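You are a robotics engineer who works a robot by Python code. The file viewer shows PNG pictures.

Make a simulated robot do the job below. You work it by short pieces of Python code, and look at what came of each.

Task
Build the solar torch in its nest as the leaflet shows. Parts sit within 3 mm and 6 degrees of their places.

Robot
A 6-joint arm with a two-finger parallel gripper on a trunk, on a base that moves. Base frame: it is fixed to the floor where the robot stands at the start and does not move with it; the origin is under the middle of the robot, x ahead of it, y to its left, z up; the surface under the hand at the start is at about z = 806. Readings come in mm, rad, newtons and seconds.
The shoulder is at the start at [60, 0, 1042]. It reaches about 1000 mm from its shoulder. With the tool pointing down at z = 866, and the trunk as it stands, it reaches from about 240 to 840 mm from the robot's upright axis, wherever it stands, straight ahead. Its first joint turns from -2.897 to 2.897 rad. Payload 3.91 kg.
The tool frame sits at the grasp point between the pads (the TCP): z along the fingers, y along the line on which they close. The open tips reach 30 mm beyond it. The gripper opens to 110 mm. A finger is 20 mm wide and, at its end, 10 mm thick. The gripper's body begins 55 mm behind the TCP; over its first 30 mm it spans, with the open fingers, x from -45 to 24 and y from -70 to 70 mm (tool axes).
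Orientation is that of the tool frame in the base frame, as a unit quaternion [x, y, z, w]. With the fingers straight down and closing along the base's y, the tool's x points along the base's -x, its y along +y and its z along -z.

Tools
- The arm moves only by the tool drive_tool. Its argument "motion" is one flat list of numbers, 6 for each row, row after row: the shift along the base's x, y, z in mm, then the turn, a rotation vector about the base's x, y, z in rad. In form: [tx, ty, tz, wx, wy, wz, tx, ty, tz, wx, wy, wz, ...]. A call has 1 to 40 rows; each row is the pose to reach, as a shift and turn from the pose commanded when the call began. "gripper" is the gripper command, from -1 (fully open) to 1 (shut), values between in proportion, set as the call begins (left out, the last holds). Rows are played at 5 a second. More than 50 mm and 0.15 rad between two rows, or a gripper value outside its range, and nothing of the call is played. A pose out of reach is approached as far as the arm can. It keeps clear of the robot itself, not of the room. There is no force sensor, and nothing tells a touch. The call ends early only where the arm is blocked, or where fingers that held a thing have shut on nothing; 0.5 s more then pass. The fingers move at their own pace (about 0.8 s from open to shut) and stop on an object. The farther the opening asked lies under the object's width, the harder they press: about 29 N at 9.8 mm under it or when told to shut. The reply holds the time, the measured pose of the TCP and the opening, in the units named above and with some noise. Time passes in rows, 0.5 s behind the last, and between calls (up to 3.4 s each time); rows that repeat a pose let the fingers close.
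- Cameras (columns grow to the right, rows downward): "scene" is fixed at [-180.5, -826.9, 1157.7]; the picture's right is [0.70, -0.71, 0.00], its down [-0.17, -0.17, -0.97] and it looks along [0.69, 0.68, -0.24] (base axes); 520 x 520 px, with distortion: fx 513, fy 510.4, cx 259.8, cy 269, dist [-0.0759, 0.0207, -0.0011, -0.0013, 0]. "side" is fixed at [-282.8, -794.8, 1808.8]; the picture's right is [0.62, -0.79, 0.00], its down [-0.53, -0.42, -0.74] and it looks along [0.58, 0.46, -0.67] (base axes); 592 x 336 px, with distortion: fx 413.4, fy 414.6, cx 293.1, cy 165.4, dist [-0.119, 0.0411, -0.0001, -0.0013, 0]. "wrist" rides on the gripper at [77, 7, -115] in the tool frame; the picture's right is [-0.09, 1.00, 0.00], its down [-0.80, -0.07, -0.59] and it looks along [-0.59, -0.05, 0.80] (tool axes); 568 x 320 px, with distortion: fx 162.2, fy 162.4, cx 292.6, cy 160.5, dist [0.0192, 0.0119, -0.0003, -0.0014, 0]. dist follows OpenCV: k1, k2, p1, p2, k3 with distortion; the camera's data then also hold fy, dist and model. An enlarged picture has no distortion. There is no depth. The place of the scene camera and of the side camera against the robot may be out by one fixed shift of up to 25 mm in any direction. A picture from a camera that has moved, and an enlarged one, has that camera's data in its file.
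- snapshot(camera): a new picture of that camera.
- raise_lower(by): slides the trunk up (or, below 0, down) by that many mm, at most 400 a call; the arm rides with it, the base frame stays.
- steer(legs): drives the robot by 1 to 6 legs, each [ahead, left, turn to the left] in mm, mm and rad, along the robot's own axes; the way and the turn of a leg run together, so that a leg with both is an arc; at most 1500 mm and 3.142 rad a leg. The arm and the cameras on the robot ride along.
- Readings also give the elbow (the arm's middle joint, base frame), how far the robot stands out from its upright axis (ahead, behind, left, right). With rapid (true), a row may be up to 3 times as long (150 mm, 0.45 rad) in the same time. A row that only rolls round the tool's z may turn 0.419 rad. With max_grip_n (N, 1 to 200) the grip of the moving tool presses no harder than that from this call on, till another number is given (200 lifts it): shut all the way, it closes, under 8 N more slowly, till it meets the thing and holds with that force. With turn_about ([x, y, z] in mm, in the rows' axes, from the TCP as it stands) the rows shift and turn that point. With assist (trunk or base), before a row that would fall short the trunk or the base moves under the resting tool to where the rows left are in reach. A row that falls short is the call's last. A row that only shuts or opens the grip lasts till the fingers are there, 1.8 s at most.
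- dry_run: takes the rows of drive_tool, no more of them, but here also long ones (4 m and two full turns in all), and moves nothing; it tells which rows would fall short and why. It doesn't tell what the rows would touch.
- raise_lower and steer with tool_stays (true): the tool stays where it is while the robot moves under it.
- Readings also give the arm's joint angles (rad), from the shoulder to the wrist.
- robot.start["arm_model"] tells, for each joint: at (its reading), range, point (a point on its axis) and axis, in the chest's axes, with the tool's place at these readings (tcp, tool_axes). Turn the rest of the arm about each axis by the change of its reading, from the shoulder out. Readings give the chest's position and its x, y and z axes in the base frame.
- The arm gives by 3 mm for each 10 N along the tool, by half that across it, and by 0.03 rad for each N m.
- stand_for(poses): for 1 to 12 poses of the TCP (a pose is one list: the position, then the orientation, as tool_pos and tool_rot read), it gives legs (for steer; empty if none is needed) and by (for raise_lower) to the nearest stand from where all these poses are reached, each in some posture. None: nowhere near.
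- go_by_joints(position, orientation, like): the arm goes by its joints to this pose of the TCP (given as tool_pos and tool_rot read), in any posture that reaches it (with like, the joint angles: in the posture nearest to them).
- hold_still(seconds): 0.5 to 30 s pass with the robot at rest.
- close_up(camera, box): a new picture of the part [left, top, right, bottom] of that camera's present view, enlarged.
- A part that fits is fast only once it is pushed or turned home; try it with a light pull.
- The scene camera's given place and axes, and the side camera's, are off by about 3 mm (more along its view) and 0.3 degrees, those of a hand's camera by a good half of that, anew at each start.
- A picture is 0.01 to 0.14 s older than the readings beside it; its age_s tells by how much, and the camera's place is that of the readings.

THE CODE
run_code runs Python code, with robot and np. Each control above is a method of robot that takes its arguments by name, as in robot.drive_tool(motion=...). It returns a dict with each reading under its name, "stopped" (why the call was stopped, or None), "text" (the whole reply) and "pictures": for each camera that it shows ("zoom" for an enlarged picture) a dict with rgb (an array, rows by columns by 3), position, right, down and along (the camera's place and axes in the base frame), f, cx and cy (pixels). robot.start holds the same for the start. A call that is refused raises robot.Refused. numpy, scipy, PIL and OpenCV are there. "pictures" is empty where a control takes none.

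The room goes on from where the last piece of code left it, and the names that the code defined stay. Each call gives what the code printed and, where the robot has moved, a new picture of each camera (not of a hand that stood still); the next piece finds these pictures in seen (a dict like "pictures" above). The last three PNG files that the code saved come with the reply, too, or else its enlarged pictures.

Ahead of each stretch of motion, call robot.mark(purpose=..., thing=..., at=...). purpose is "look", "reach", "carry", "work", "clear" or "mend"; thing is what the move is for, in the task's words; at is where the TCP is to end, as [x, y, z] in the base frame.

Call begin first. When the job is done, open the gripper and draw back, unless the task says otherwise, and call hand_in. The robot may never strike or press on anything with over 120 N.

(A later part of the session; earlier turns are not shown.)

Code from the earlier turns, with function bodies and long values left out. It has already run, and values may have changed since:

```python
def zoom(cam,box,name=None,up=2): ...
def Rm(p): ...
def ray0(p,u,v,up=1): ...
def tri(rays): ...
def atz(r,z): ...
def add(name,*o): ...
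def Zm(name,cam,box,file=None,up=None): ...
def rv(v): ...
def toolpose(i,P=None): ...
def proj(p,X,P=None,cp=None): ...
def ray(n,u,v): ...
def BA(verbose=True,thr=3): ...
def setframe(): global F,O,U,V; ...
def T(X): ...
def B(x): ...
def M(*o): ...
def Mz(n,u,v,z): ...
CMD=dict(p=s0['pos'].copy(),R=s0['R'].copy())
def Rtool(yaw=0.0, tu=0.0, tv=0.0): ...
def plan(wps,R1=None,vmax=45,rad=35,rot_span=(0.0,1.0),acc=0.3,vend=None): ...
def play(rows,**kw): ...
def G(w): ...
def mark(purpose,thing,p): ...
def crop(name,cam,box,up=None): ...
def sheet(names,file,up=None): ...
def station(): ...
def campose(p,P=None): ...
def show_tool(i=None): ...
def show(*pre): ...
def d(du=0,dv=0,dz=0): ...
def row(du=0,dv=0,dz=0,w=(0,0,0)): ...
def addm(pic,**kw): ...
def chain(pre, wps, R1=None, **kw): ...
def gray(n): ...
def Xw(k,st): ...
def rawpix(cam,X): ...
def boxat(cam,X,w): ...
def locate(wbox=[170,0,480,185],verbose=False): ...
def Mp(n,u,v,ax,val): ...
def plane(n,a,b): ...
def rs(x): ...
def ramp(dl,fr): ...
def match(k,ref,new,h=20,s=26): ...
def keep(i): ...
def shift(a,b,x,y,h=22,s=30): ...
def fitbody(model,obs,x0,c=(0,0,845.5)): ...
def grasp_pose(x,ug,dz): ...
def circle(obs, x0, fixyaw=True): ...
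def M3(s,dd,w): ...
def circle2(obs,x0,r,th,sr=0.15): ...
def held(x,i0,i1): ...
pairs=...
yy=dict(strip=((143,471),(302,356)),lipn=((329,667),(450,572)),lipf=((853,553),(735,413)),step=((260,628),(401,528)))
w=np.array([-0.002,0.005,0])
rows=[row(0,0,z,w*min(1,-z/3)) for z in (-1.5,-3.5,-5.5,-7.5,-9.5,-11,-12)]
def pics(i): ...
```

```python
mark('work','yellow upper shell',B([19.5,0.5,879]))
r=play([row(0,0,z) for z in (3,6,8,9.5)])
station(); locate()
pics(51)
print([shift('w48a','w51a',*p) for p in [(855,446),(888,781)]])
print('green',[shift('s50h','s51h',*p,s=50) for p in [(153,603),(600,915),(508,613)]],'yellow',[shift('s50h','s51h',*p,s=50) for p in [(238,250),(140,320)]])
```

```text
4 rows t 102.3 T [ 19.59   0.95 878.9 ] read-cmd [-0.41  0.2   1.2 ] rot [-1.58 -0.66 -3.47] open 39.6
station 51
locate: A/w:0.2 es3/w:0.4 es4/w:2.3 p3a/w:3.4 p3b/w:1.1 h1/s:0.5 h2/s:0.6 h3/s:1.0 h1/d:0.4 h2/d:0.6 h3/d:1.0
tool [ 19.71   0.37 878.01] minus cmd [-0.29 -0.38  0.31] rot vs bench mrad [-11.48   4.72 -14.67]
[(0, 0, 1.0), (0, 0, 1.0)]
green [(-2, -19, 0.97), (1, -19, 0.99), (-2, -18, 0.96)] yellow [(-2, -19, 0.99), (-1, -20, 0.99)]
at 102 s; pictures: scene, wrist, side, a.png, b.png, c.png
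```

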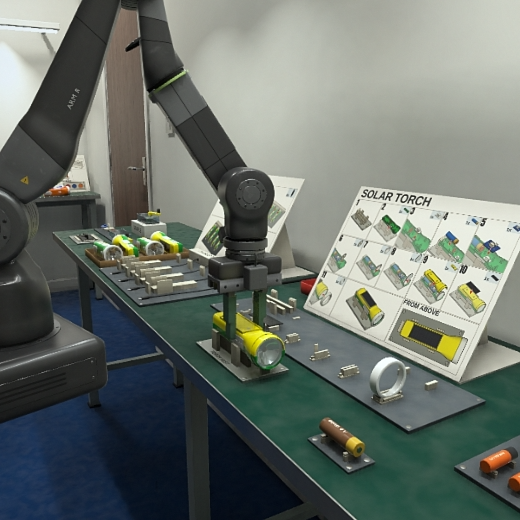

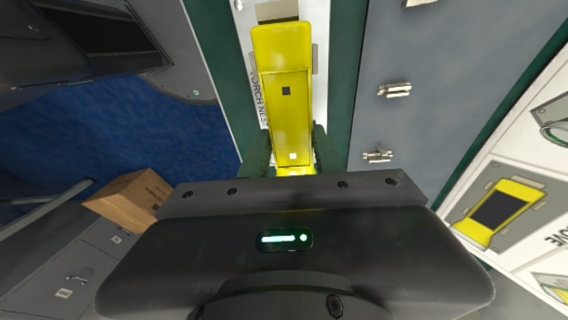

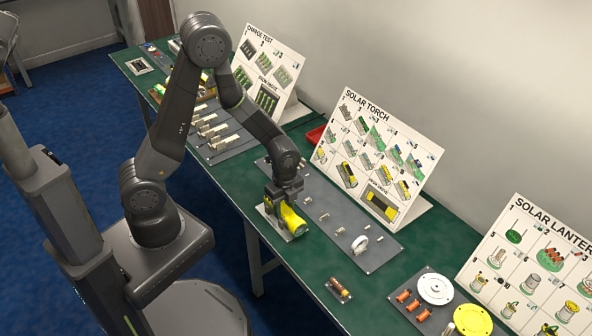

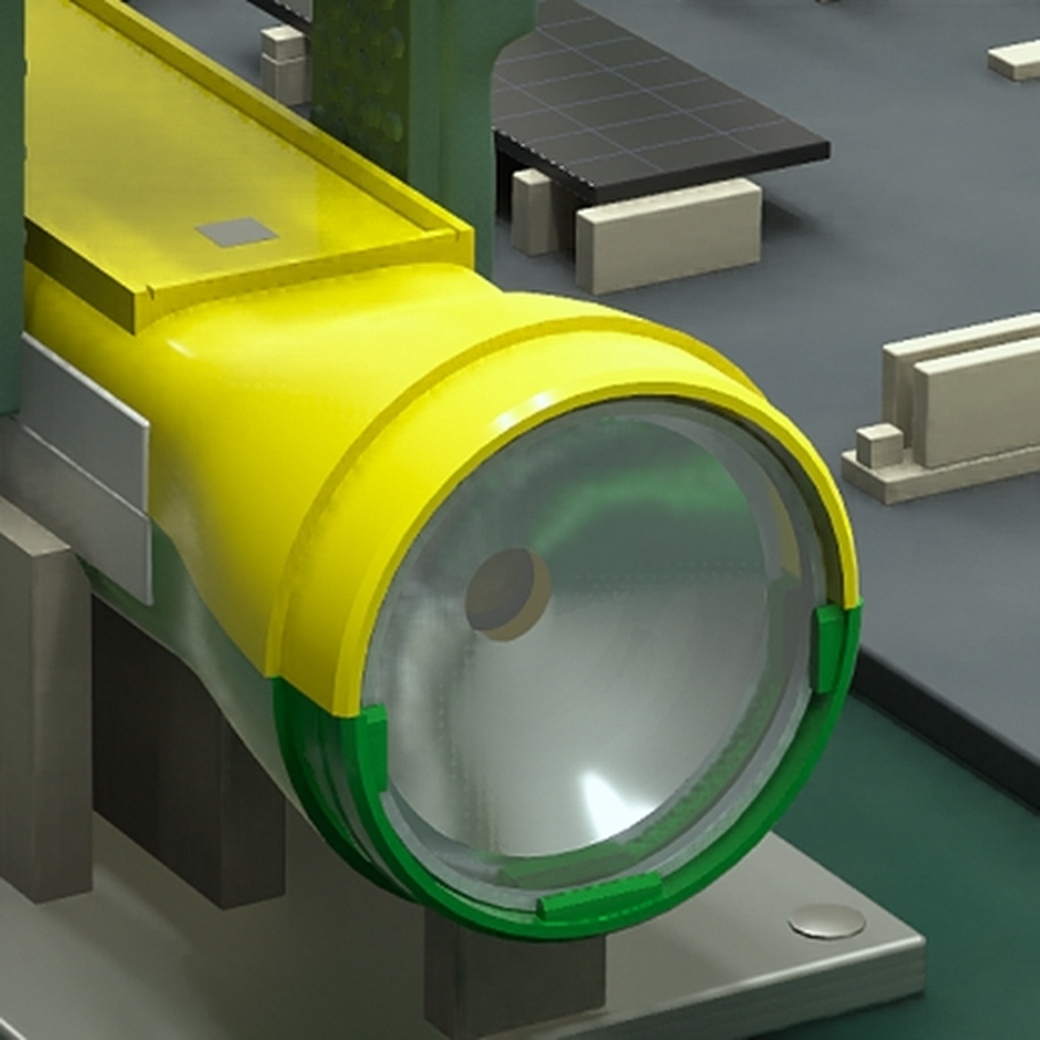

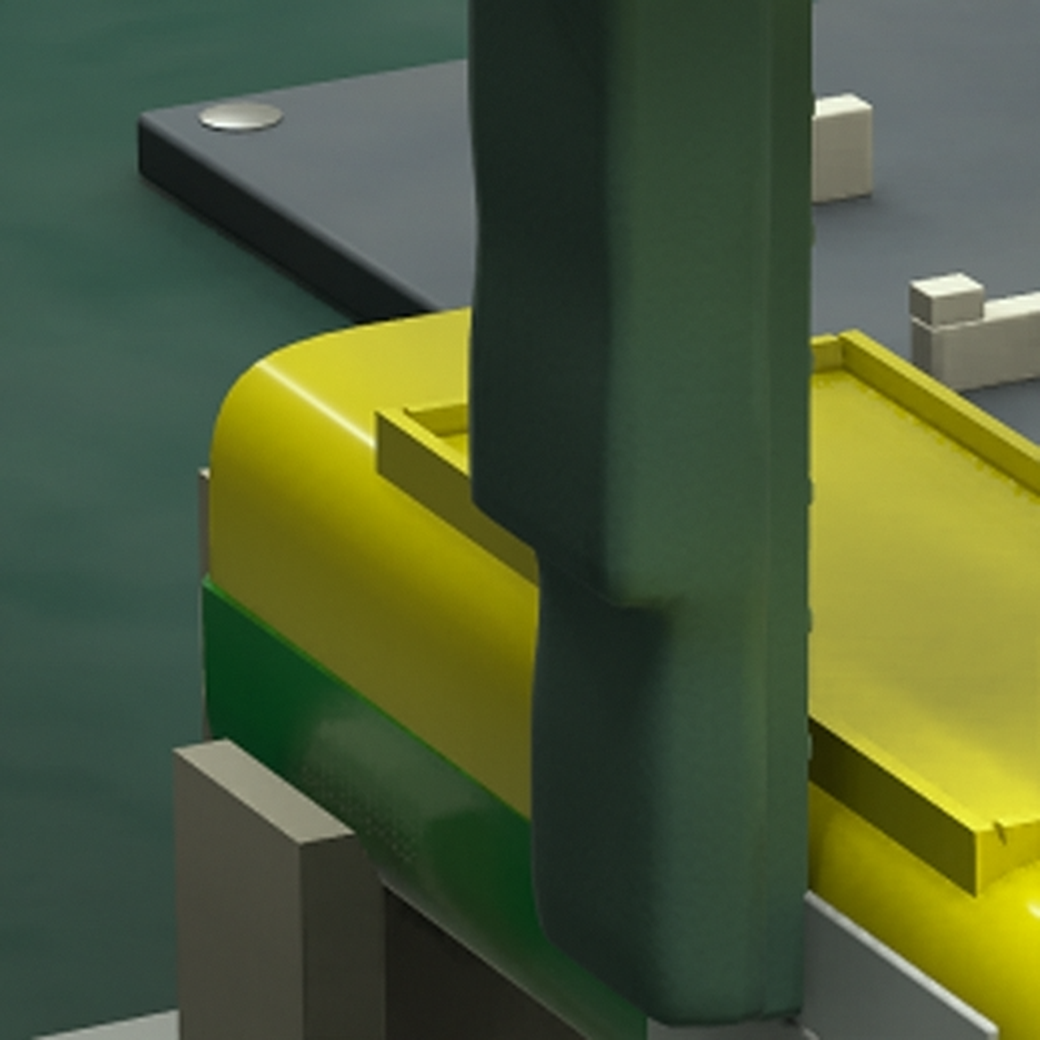

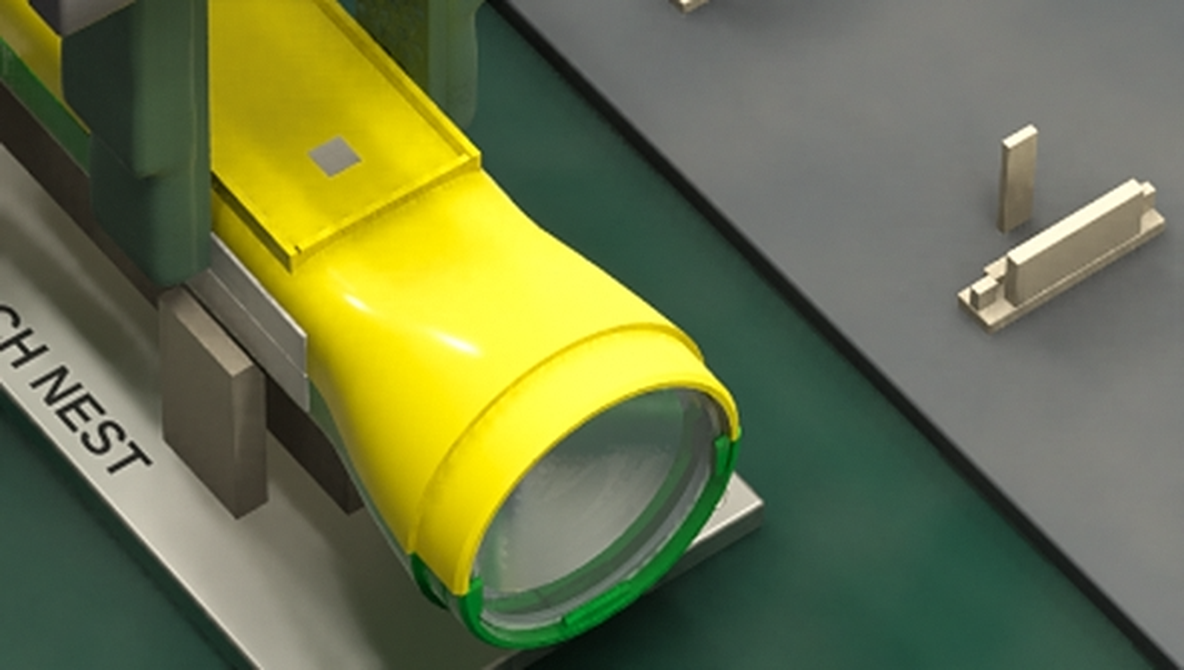

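```python
c=B([-110.7,116.9,816])
print(boxat('scene',c,60),boxat('side',c,60))
Zm('s51p','scene',[243,300,289,340],'a.png',up=2)
Zm('d51p','side',[268,163,316,190],'b.png',up=2)
Zm('w51r','wrist',[255,55,325,175],'c.png',up=4)
```

```text
[235, 288, 295, 348] [259, 163, 319, 197]
at 102 s; pictures: a.png, b.png
```

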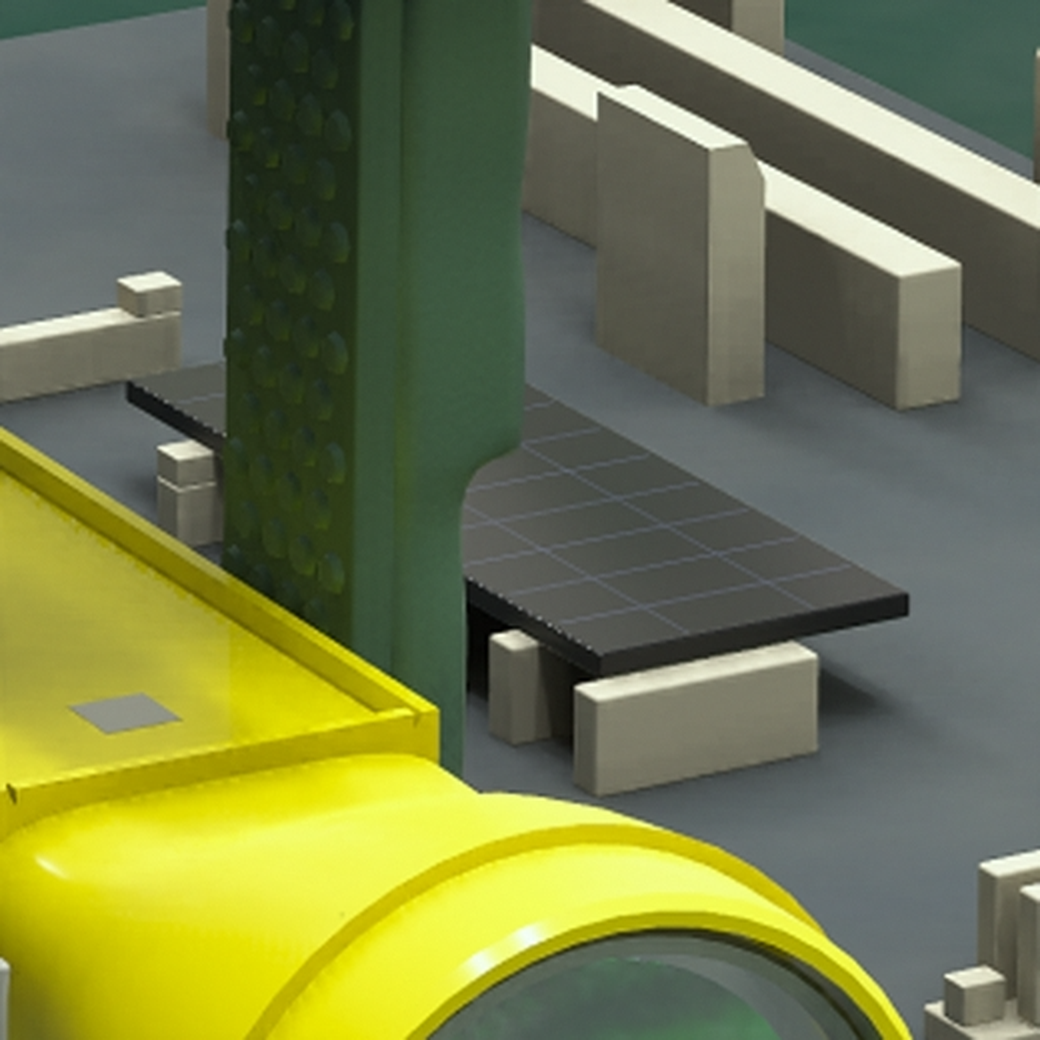

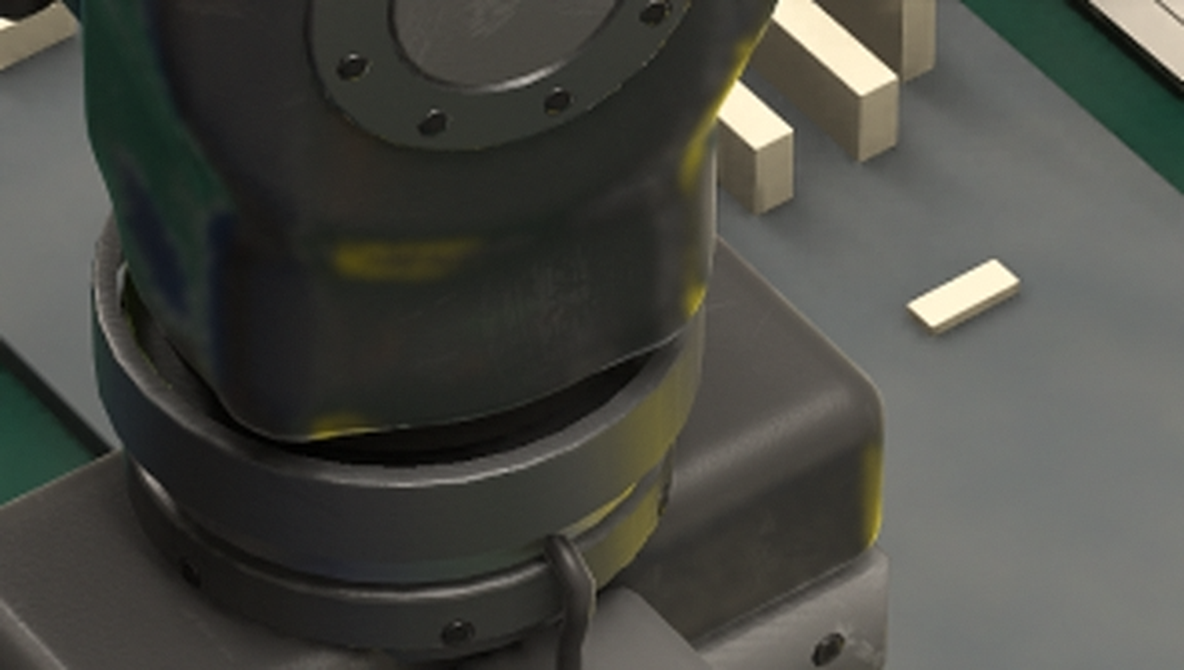

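```python
p=Mz('s51p',708,404,805); print('post',p,Mp('s51p',709,150,0,p[0]))
show('pan')
for uv in [(603,654),(908,593),(126,382)]:
    print(Mz('s51p',*uv,816.1))
a=Mz('s51p',908,593,816.1); print(Mp('s51p',908,616,0,a[0]))
a=Mz('s51p',603,654,816.1); print(Mp('s51p',603,677,0,a[0]))
print('recess')
for uv in [(710,354),(978,329),(724,364),(965,343),(813,838),(979,831)]: print(uv,Mz('w50a',*uv,863.8))
print('pads',Mz('w50a',855,446,861.8),Mz('w50a',888,781,861.8),M(('s50h',238,251),('d50h',335,165)))
print('chn',M(('s50h',136,313),('d50h',292,268)),'chf',M(('s50h',476,247),('d50h',483,160)))
print('inner near',Mz('s50h',150,306,863.8),'inner far',Mz('s50h',455,249,863.8))
print('tail inner near',Mz('s50t',406,439,863.8),'tail inner far',Mz('s50t',843,367,863.8),'outer',Mz('s50t',379,441,863.8),Mz('s50t',860,359,863.8))
a=Mz('s50t',843,367,863.8); print('floor',Mp('s50t',848,399,0,a[0]+0.3))
```

```text
post [-147.27  160.44  805.  ] [-147.27  160.23  829.71]
pan1 [-152.07  101.65  815.24]; pan2 [-152.04  131.92  816.  ]; pan3 [-69.22 132.77 816.01]; pan4 [-69.52 101.48 816.08]; 
[-69.66 102.35 816.1 ]
[-69.68 132.83 816.1 ]
[-150.82  100.92  816.1 ]
[-69.68 132.87 814.01]
[-69.66 102.37 814.04]
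recess
(710, 354) [-40.55 -17.   863.8 ]
(978, 329) [-39.85  19.34 863.8 ]
(724, 364) [-39.16 -15.37 863.8 ]
(965, 343) [-38.37  17.54 863.8 ]
(813, 838) [ 44.41 -16.22 863.8 ]
(979, 831) [ 45.77  16.21 863.8 ]
pads [-26.38   0.99 861.8 ] [ 33.65  -0.35 861.8 ] (array([ 33.98,  -0.18, 861.94]), [0.03, 0.03])
chn (array([ 48.42, -18.77, 864.11]), [0.05, 0.05]) chf (array([ 48.  ,  17.8 , 863.66]), [0.15, 0.15])
inner near [ 46.78 -16.49 863.8 ] inner far [ 47.79  15.47 863.8 ]
tail inner near [-39.35 -15.18 863.8 ] tail inner far [-38.12  17.12 863.8 ] outer [-39.86 -16.93 863.8 ] [-39.04  18.89 863.8 ]
floor [-37.82  17.33 861.56]
at 102 s; pictures: none, as the robot has not moved
```

```python
w=np.array([0.002,-0.003,0.015])
mark('carry','yellow upper shell',B([19.1,0,875.8]))
r=play([row(-0.5,-0.15,-0.7,w*0.8),row(-0.7,-0.2,-2.4,w)])
mark('clear','yellow upper shell',B([19,0,905]))
r=play([row()],gripper=G(52))
station(); locate()
pics(52)
```

```text
2 rows t 103.0 T [ 17.99   0.72 876.2 ] read-cmd [-1.31  0.17  0.9 ] rot [-1.61 -1.61 -1.26] open 39.6
1 rows t 103.8 T [ 18.06   0.85 876.7 ] read-cmd [-1.24  0.3   1.4 ] rot [-1.99  1.19 -1.27] open 51.8
station 52
locate: A/w:0.1 es1/w:0.6 es3/w:4.9 es4/w:3.2 p2b/w:0.8 p3a/w:5.1 p3b/w:3.0 p4a/w:29.1 pan4/w:1.2 h1/s:0.4 h2/s:0.5 h3/s:1.3 h1/d:0.6 h2/d:0.6 h3/d:1.3
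tool [ 18.67   0.54 876.59] minus cmd [-0.63 -0.01  1.29] rot vs bench mrad [-6.68  1.13  1.34]
at 104 s; pictures: scene, wrist, side, a.png, b.png, c.png
```

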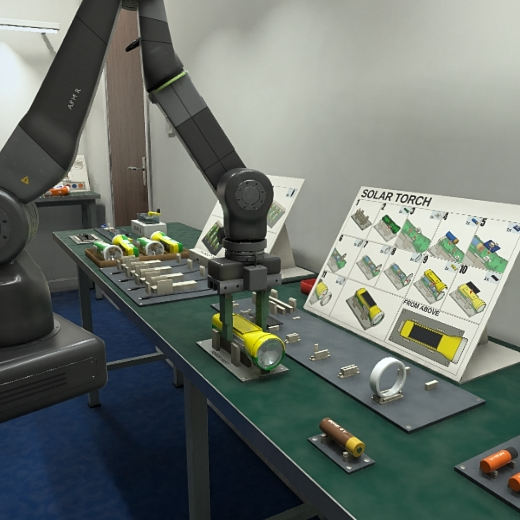

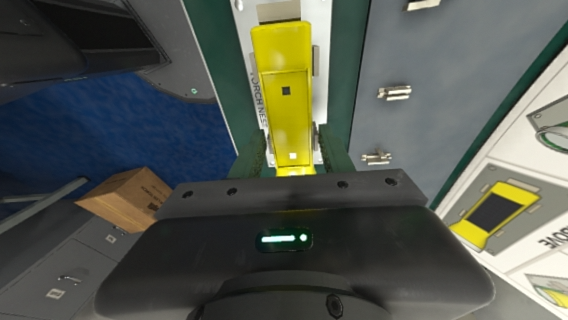

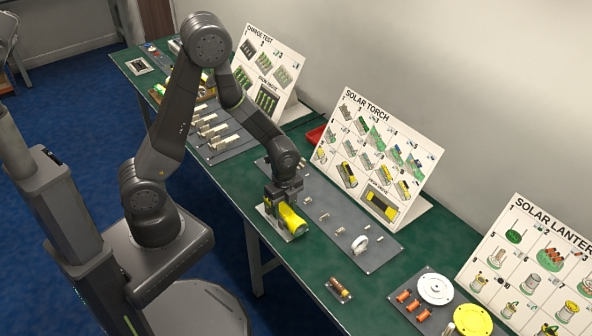

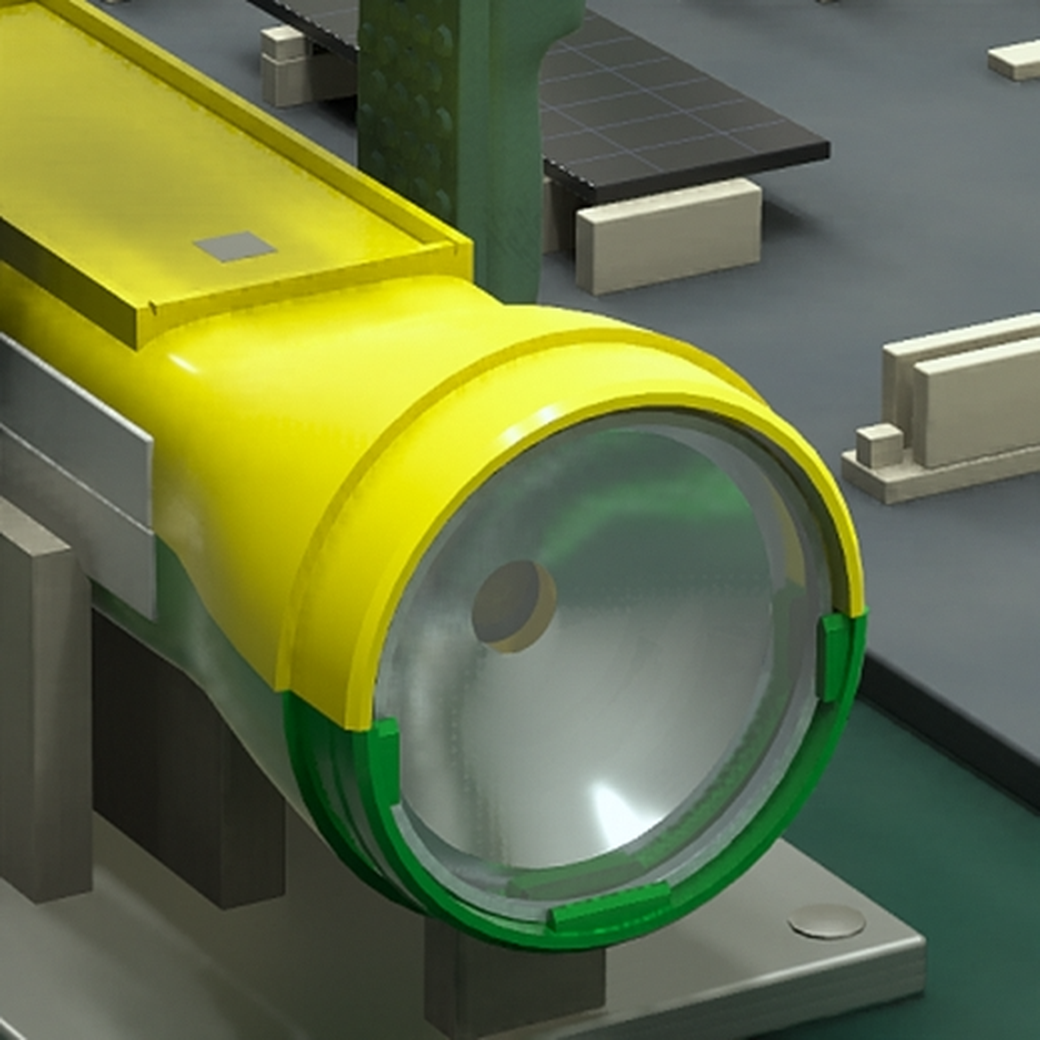

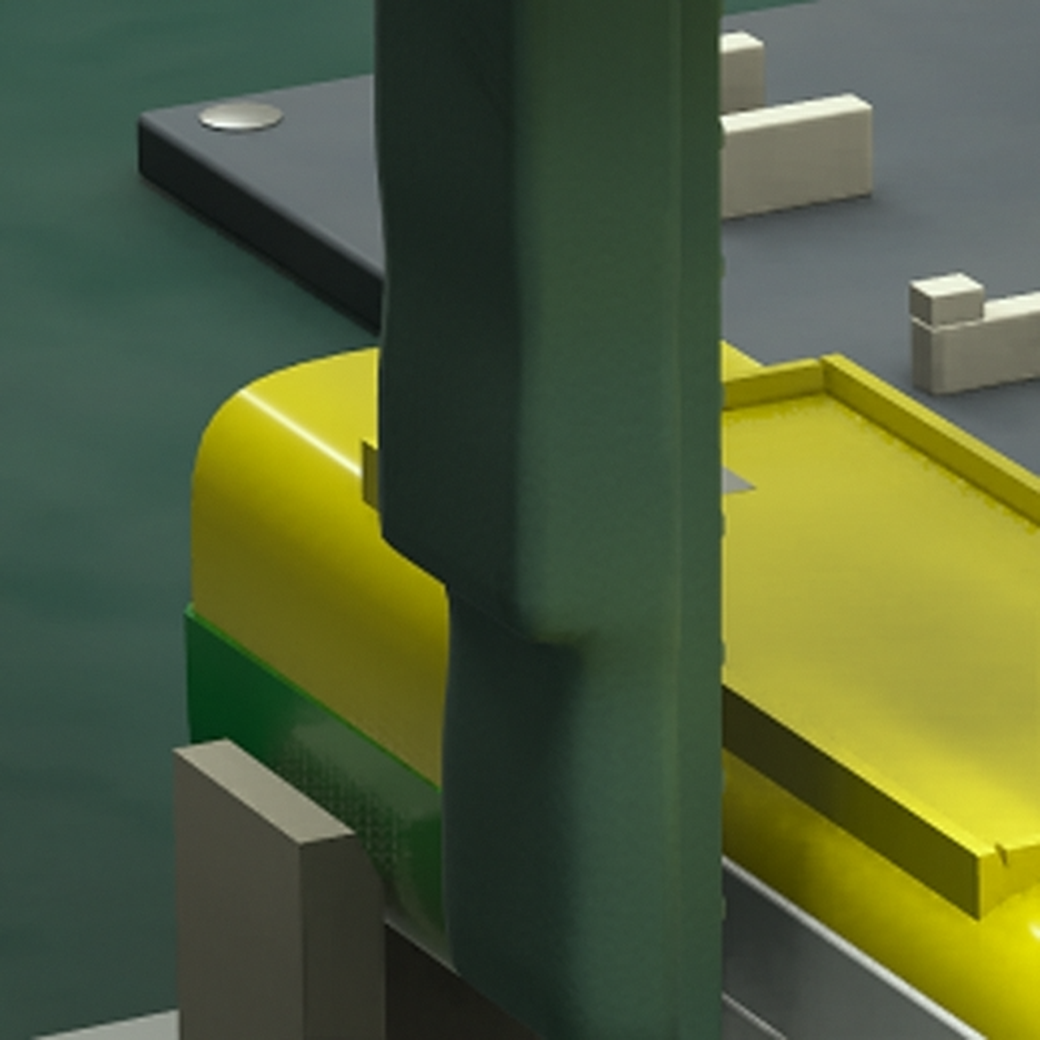

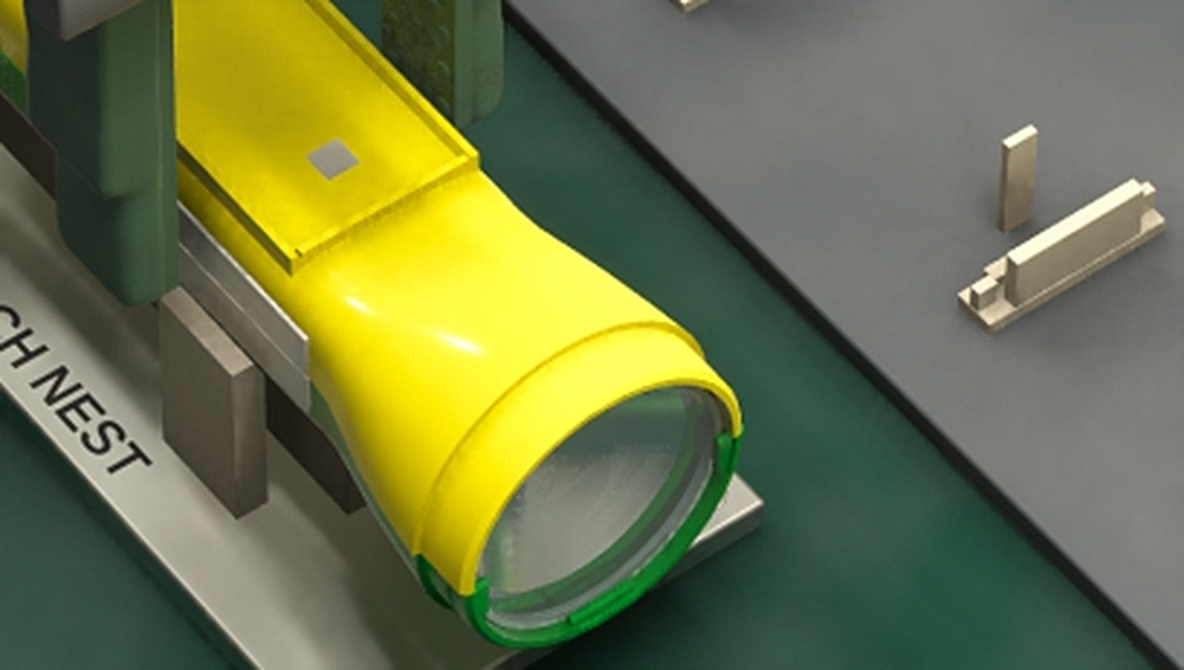

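```python
tgt=B([-110.6,117.0,848.5])
mark('reach','solar panel',B([-110.6,117,843.5]))
rows=plan([B([19,0.6,912]),B([-108,115,885]),tgt],Rtool(0.45),vmax=44,rad=[16,25])
print(np.round([T(CMD['p']+x[:3]) for x in rows],1))
r=play(rows)
station(); locate()
Zm('w53a','wrist',[170,0,400,190],'a.png',up=3)
Zm('s53p','scene',[243,295,289,341],'b.png',up=2)
Zm('d53p','side',[262,163,318,195],'c.png',up=2)
```

```text
[[  19.2    0.6  887.3]
 [  14.3    4.8  908.8]
 [ -12.1   28.6  905.4]
 [ -41.4   55.   899.2]
 [ -70.7   81.4  892.9]
 [ -95.9  104.1  886.7]
 [-108.4  115.2  869.4]
 [-110.2  116.7  854.2]
 [-110.6  117.   848.5]]
9 rows t 106.6 T [-111.31  117.15  849.4 ] read-cmd [-0.71  0.15  0.9 ] rot [ 0.38 -2.8   1.98] open 51.8
station 53
locate: A/w:0.2 D/w:0.5 pan1/w:27.3 ho3/w:0.1 ho4/w:0.8 h1/s:0.3 h2/s:0.6 h3/s:0.4 h1/d:0.1 h2/d:0.2 h3/d:0.5
tool [-111.9   116.58  848.97] minus cmd [-1.3  -0.42  0.47] rot vs bench mrad [ 1.57 -3.57  9.44]
at 107 s; pictures: scene, wrist, side, a.png, b.png, c.png
```

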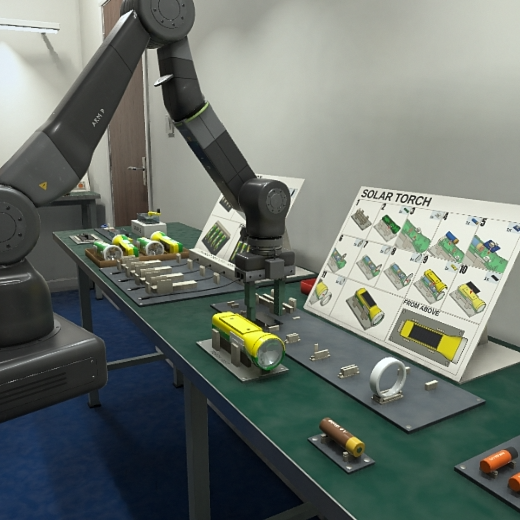

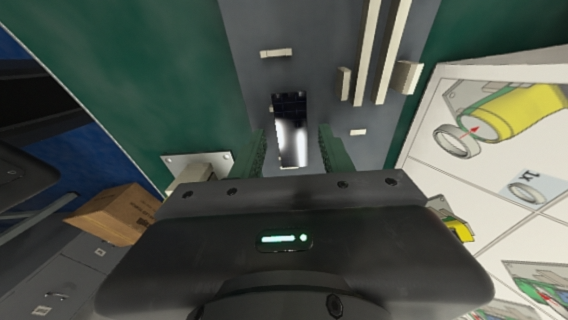

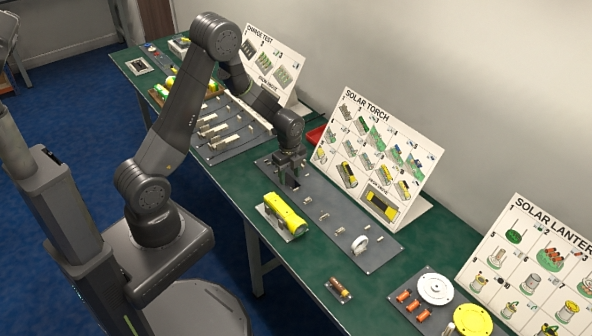

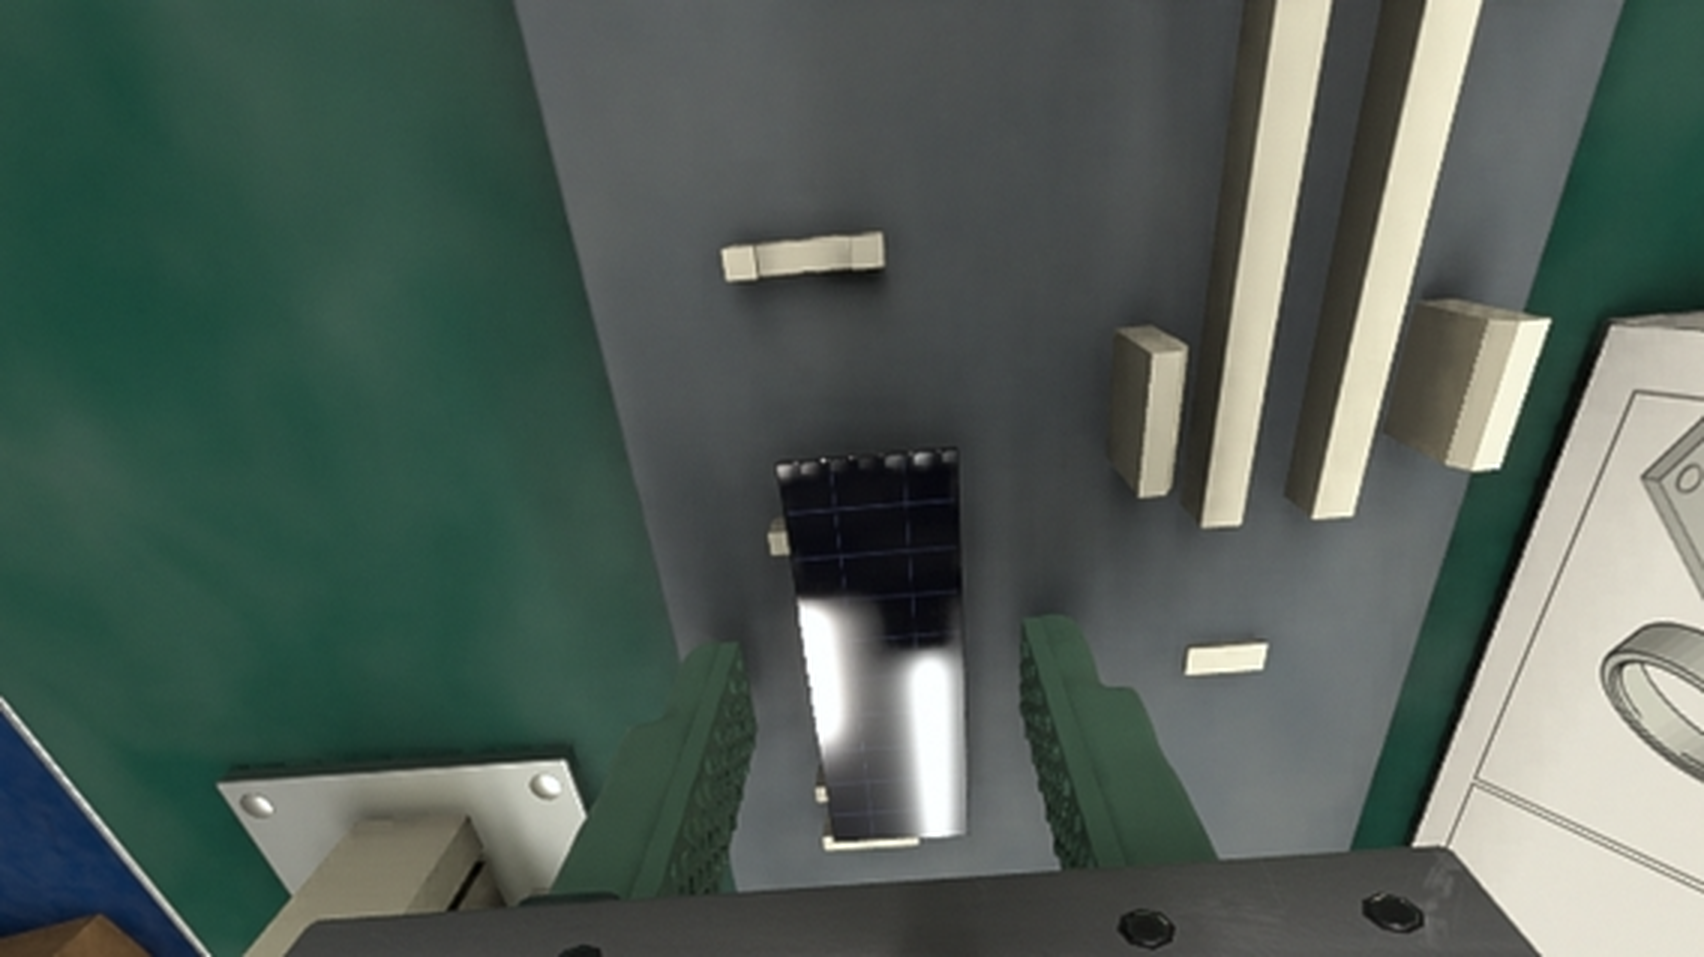

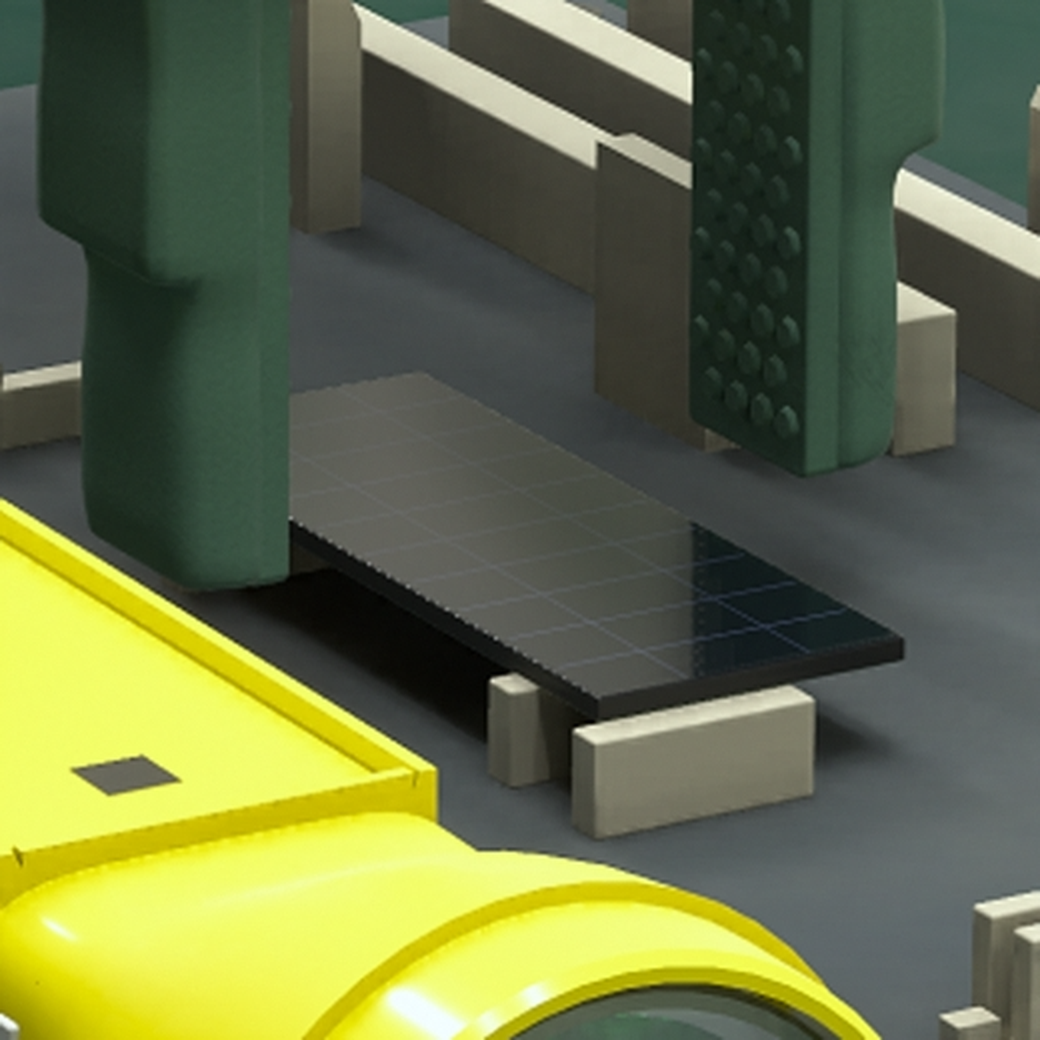

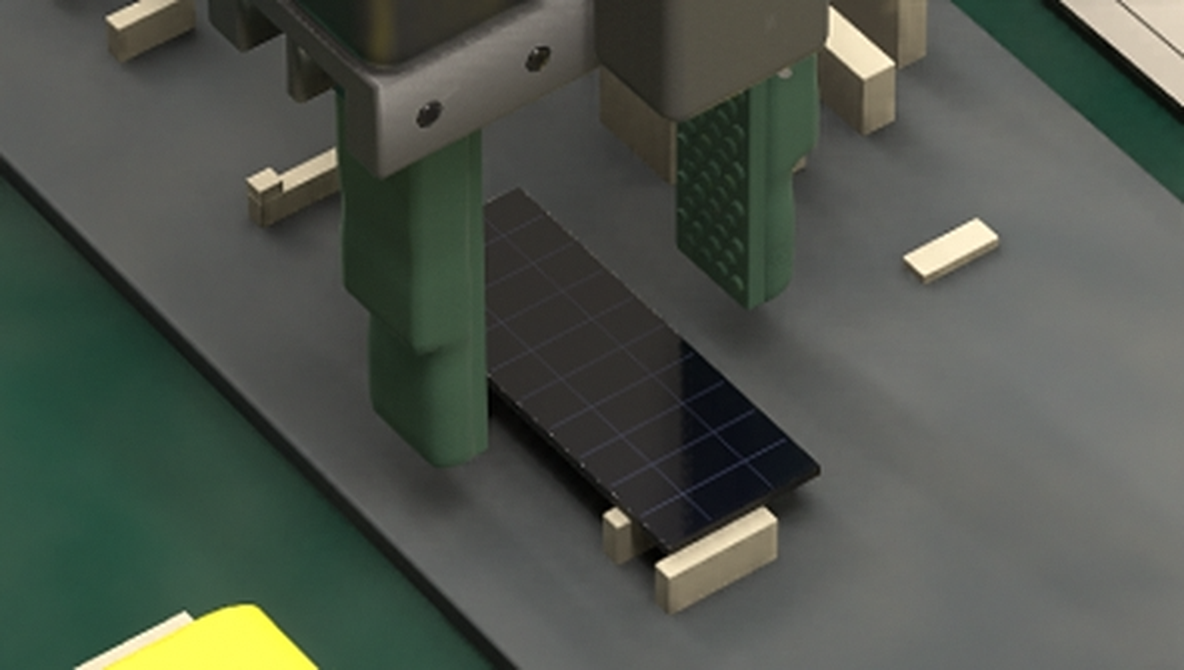

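```python
print('tip far',M(('s53p',805,476),('d53p',752,310)),'tip near',M(('s53p',289,578),('d53p',488,449)))
print('hf',M(('s53p',904,638),('d53p',820,467),('w53a',966,833)),M(('s53p',904,638),('d53p',820,467)))
print('hn',M(('s53p',600,699),('d53p',671,546),('w53a',832,839)))
print('tf',M(('s53p',423,373),('d53p',520,188),('w53a',958,447)))
for uv in [(776,462),(958,447),(966,833),(832,839)]: print(Mz('w53a',*uv,816.1))
t,R=toolpose(53)
for y in (25.9,26.6): print(proj('s53p',t+R@[-10,y,30]),proj('d53p',t+R@[-10,y,30]),T(t+R@[-10,y,30]))
Zm('s53n','scene',[205,300,292,387],'a.png',up=2)
Zm('d53n','side',[250,186,330,236],'b.png',up=3)
```

```text
tip far (array([-102.17,  143.28,  819.22]), [0.34, 0.34]) tip near (array([-101.88,   89.97,  819.02]), [0.02, 0.02])
hf (array([-68.89, 132.04, 816.31]), [0.23, 0.25, 0.41]) (array([-68.45, 131.96, 816.67]), [0.04, 0.04])
hn (array([-69.26, 101.79, 816.11]), [0.19, 0.63, 0.72])
tf (array([-151.86,  132.42,  815.73]), [0.17, 0.21, 0.15])
[-152.12  101.54  816.1 ]
[-152.08  132.32  816.1 ]
[-69.04 131.71 816.1 ]
[-69.74 101.21 816.1 ]
[802.5  479.31] [747.2  313.55] [-102.04  142.63  819.05]
[809.14 478.  ] [750.57 311.76] [-102.04  143.33  819.05]
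at 107 s; pictures: a.png, b.png
```

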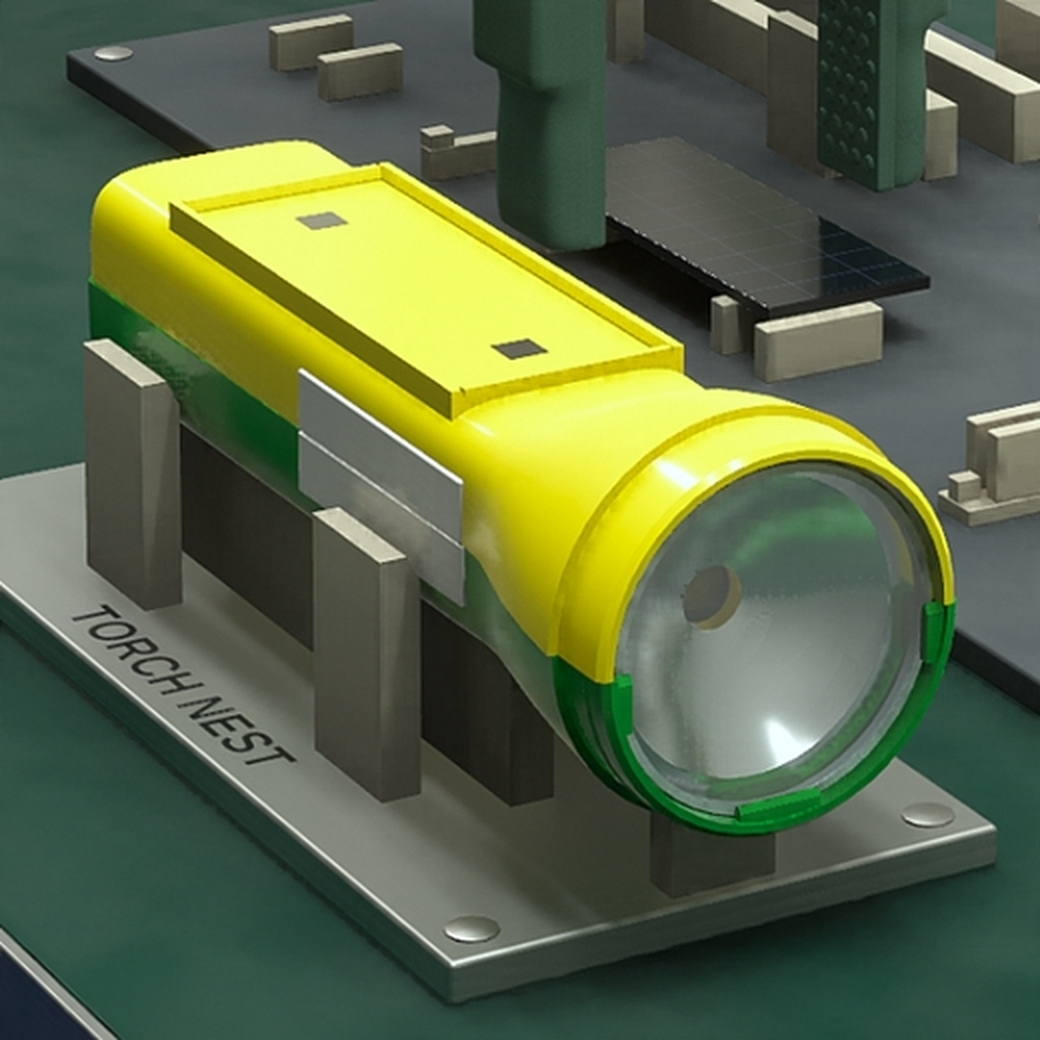

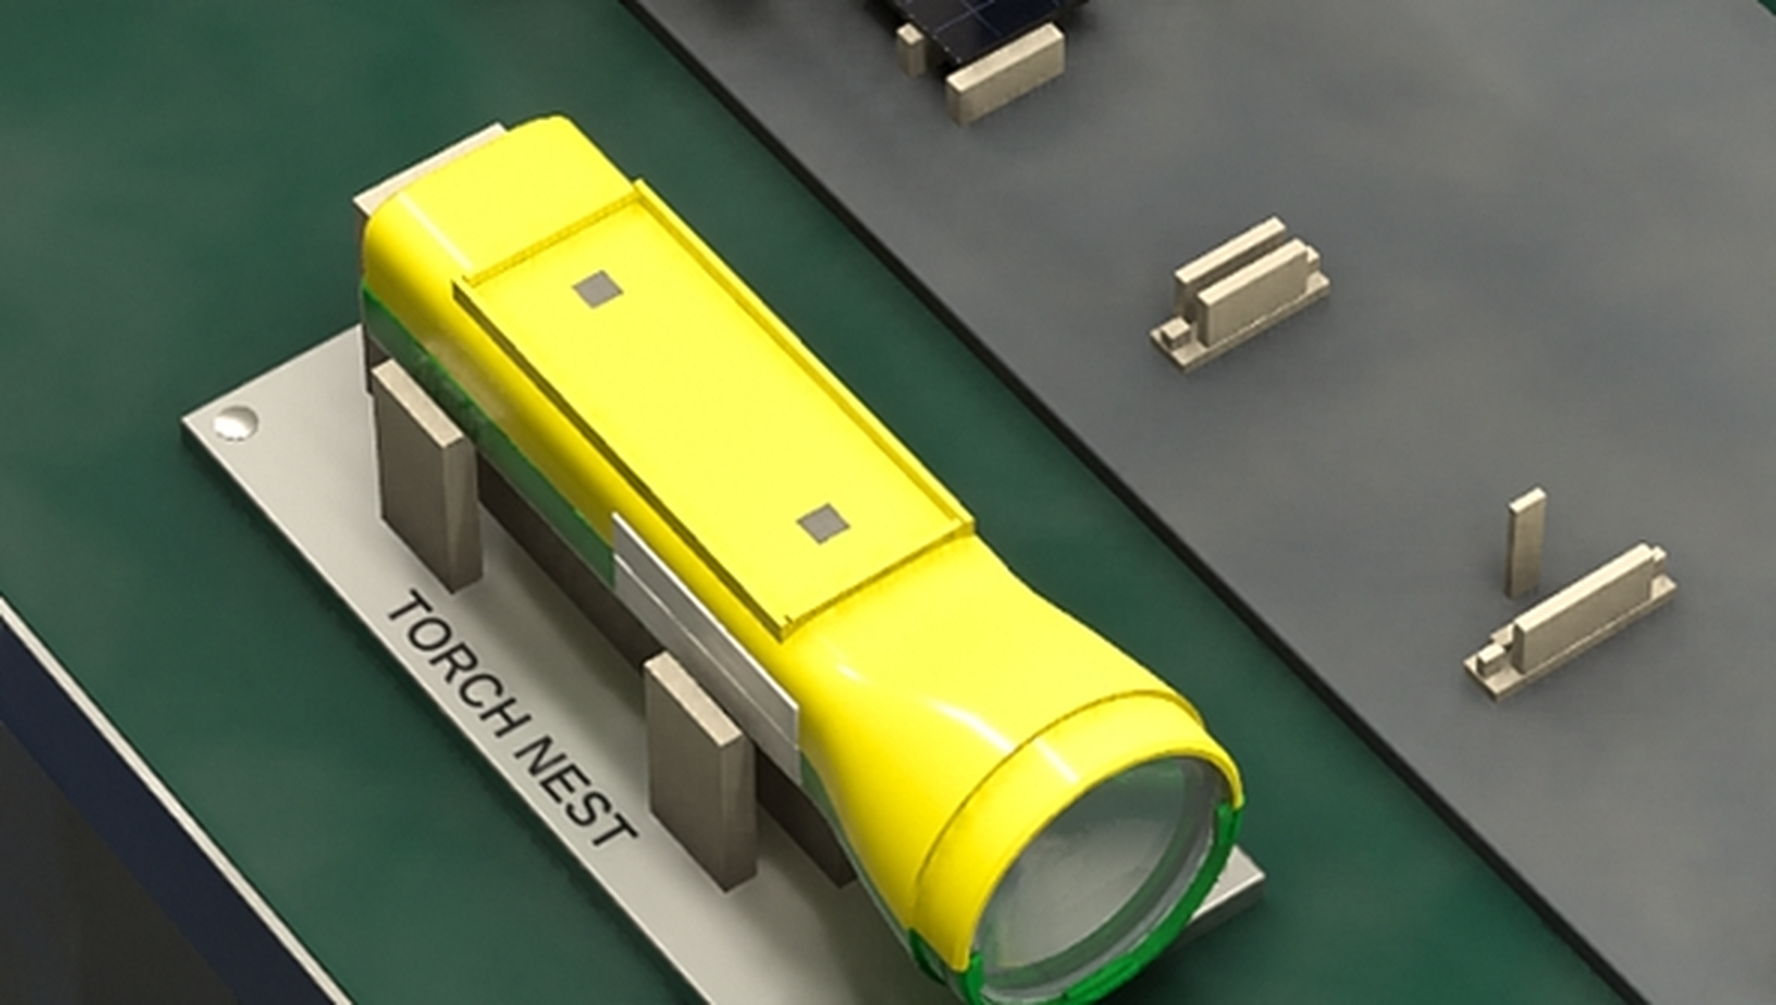

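```python
RC={}
RC['pad1']=M(('s53n',321,220),('d53n',597,289)); RC['pad2']=M(('s53n',520,349),('d53n',823,523))
RC['tn']=M(('s53n',170,203),('d53n',454,281)); RC['tf']=M(('s53n',388,162),('d53n',642,179))
RC['hn']=M(('s53n',451,393),('d53n',779,629)); RC['hf']=M(('s53n',684,346),('d53n',975,520))
for k in RC: print(k,RC[k])
w=np.array([-0.0015,0.003,-0.010])
r=play([row(0.8,0.15,-3,w*0.7),row(1.2,0.2,-5.7,w)],gripper=G(38))
station(); locate()
Zm('w54a','wrist',[170,0,400,190],'a.png',up=3)
Zm('s54p','scene',[243,295,289,341],'b.png',up=2)
Zm('d54p','side',[262,163,318,195],'c.png',up=2)
```

```text
pad1 (array([-27.13,   0.09, 862.11]), [0.07, 0.07])
pad2 (array([ 32.74,   0.21, 861.9 ]), [0.03, 0.03])
tn (array([-40.61, -17.64, 863.64]), [0.14, 0.14])
tf (array([-40.95,  18.34, 863.79]), [0.12, 0.12])
hn (array([ 47.15, -18.26, 863.82]), [0.09, 0.09])
hf (array([ 47.37,  17.85, 863.92]), [0.09, 0.09])
2 rows t 107.5 T [-110.89  117.89  842.9 ] read-cmd [-1.49  0.69  0.1 ] rot [ 0.27 -4.59  3.57] open 37.5
station 54
locate: A/w:0.4 D/w:0.9 pan4/w:5.2 ho3/w:0.8 ho4/w:0.3 h1/s:0.3 h2/s:0.6 h3/s:0.3 h1/d:0.1 h2/d:0.9 h3/d:0.2
tool [-110.94  117.17  842.48] minus cmd [-1.54 -0.03 -0.32] rot vs bench mrad [-0.88 -1.91  0.81]
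at 108 s; pictures: scene, wrist, side, a.png, b.png, c.png
```

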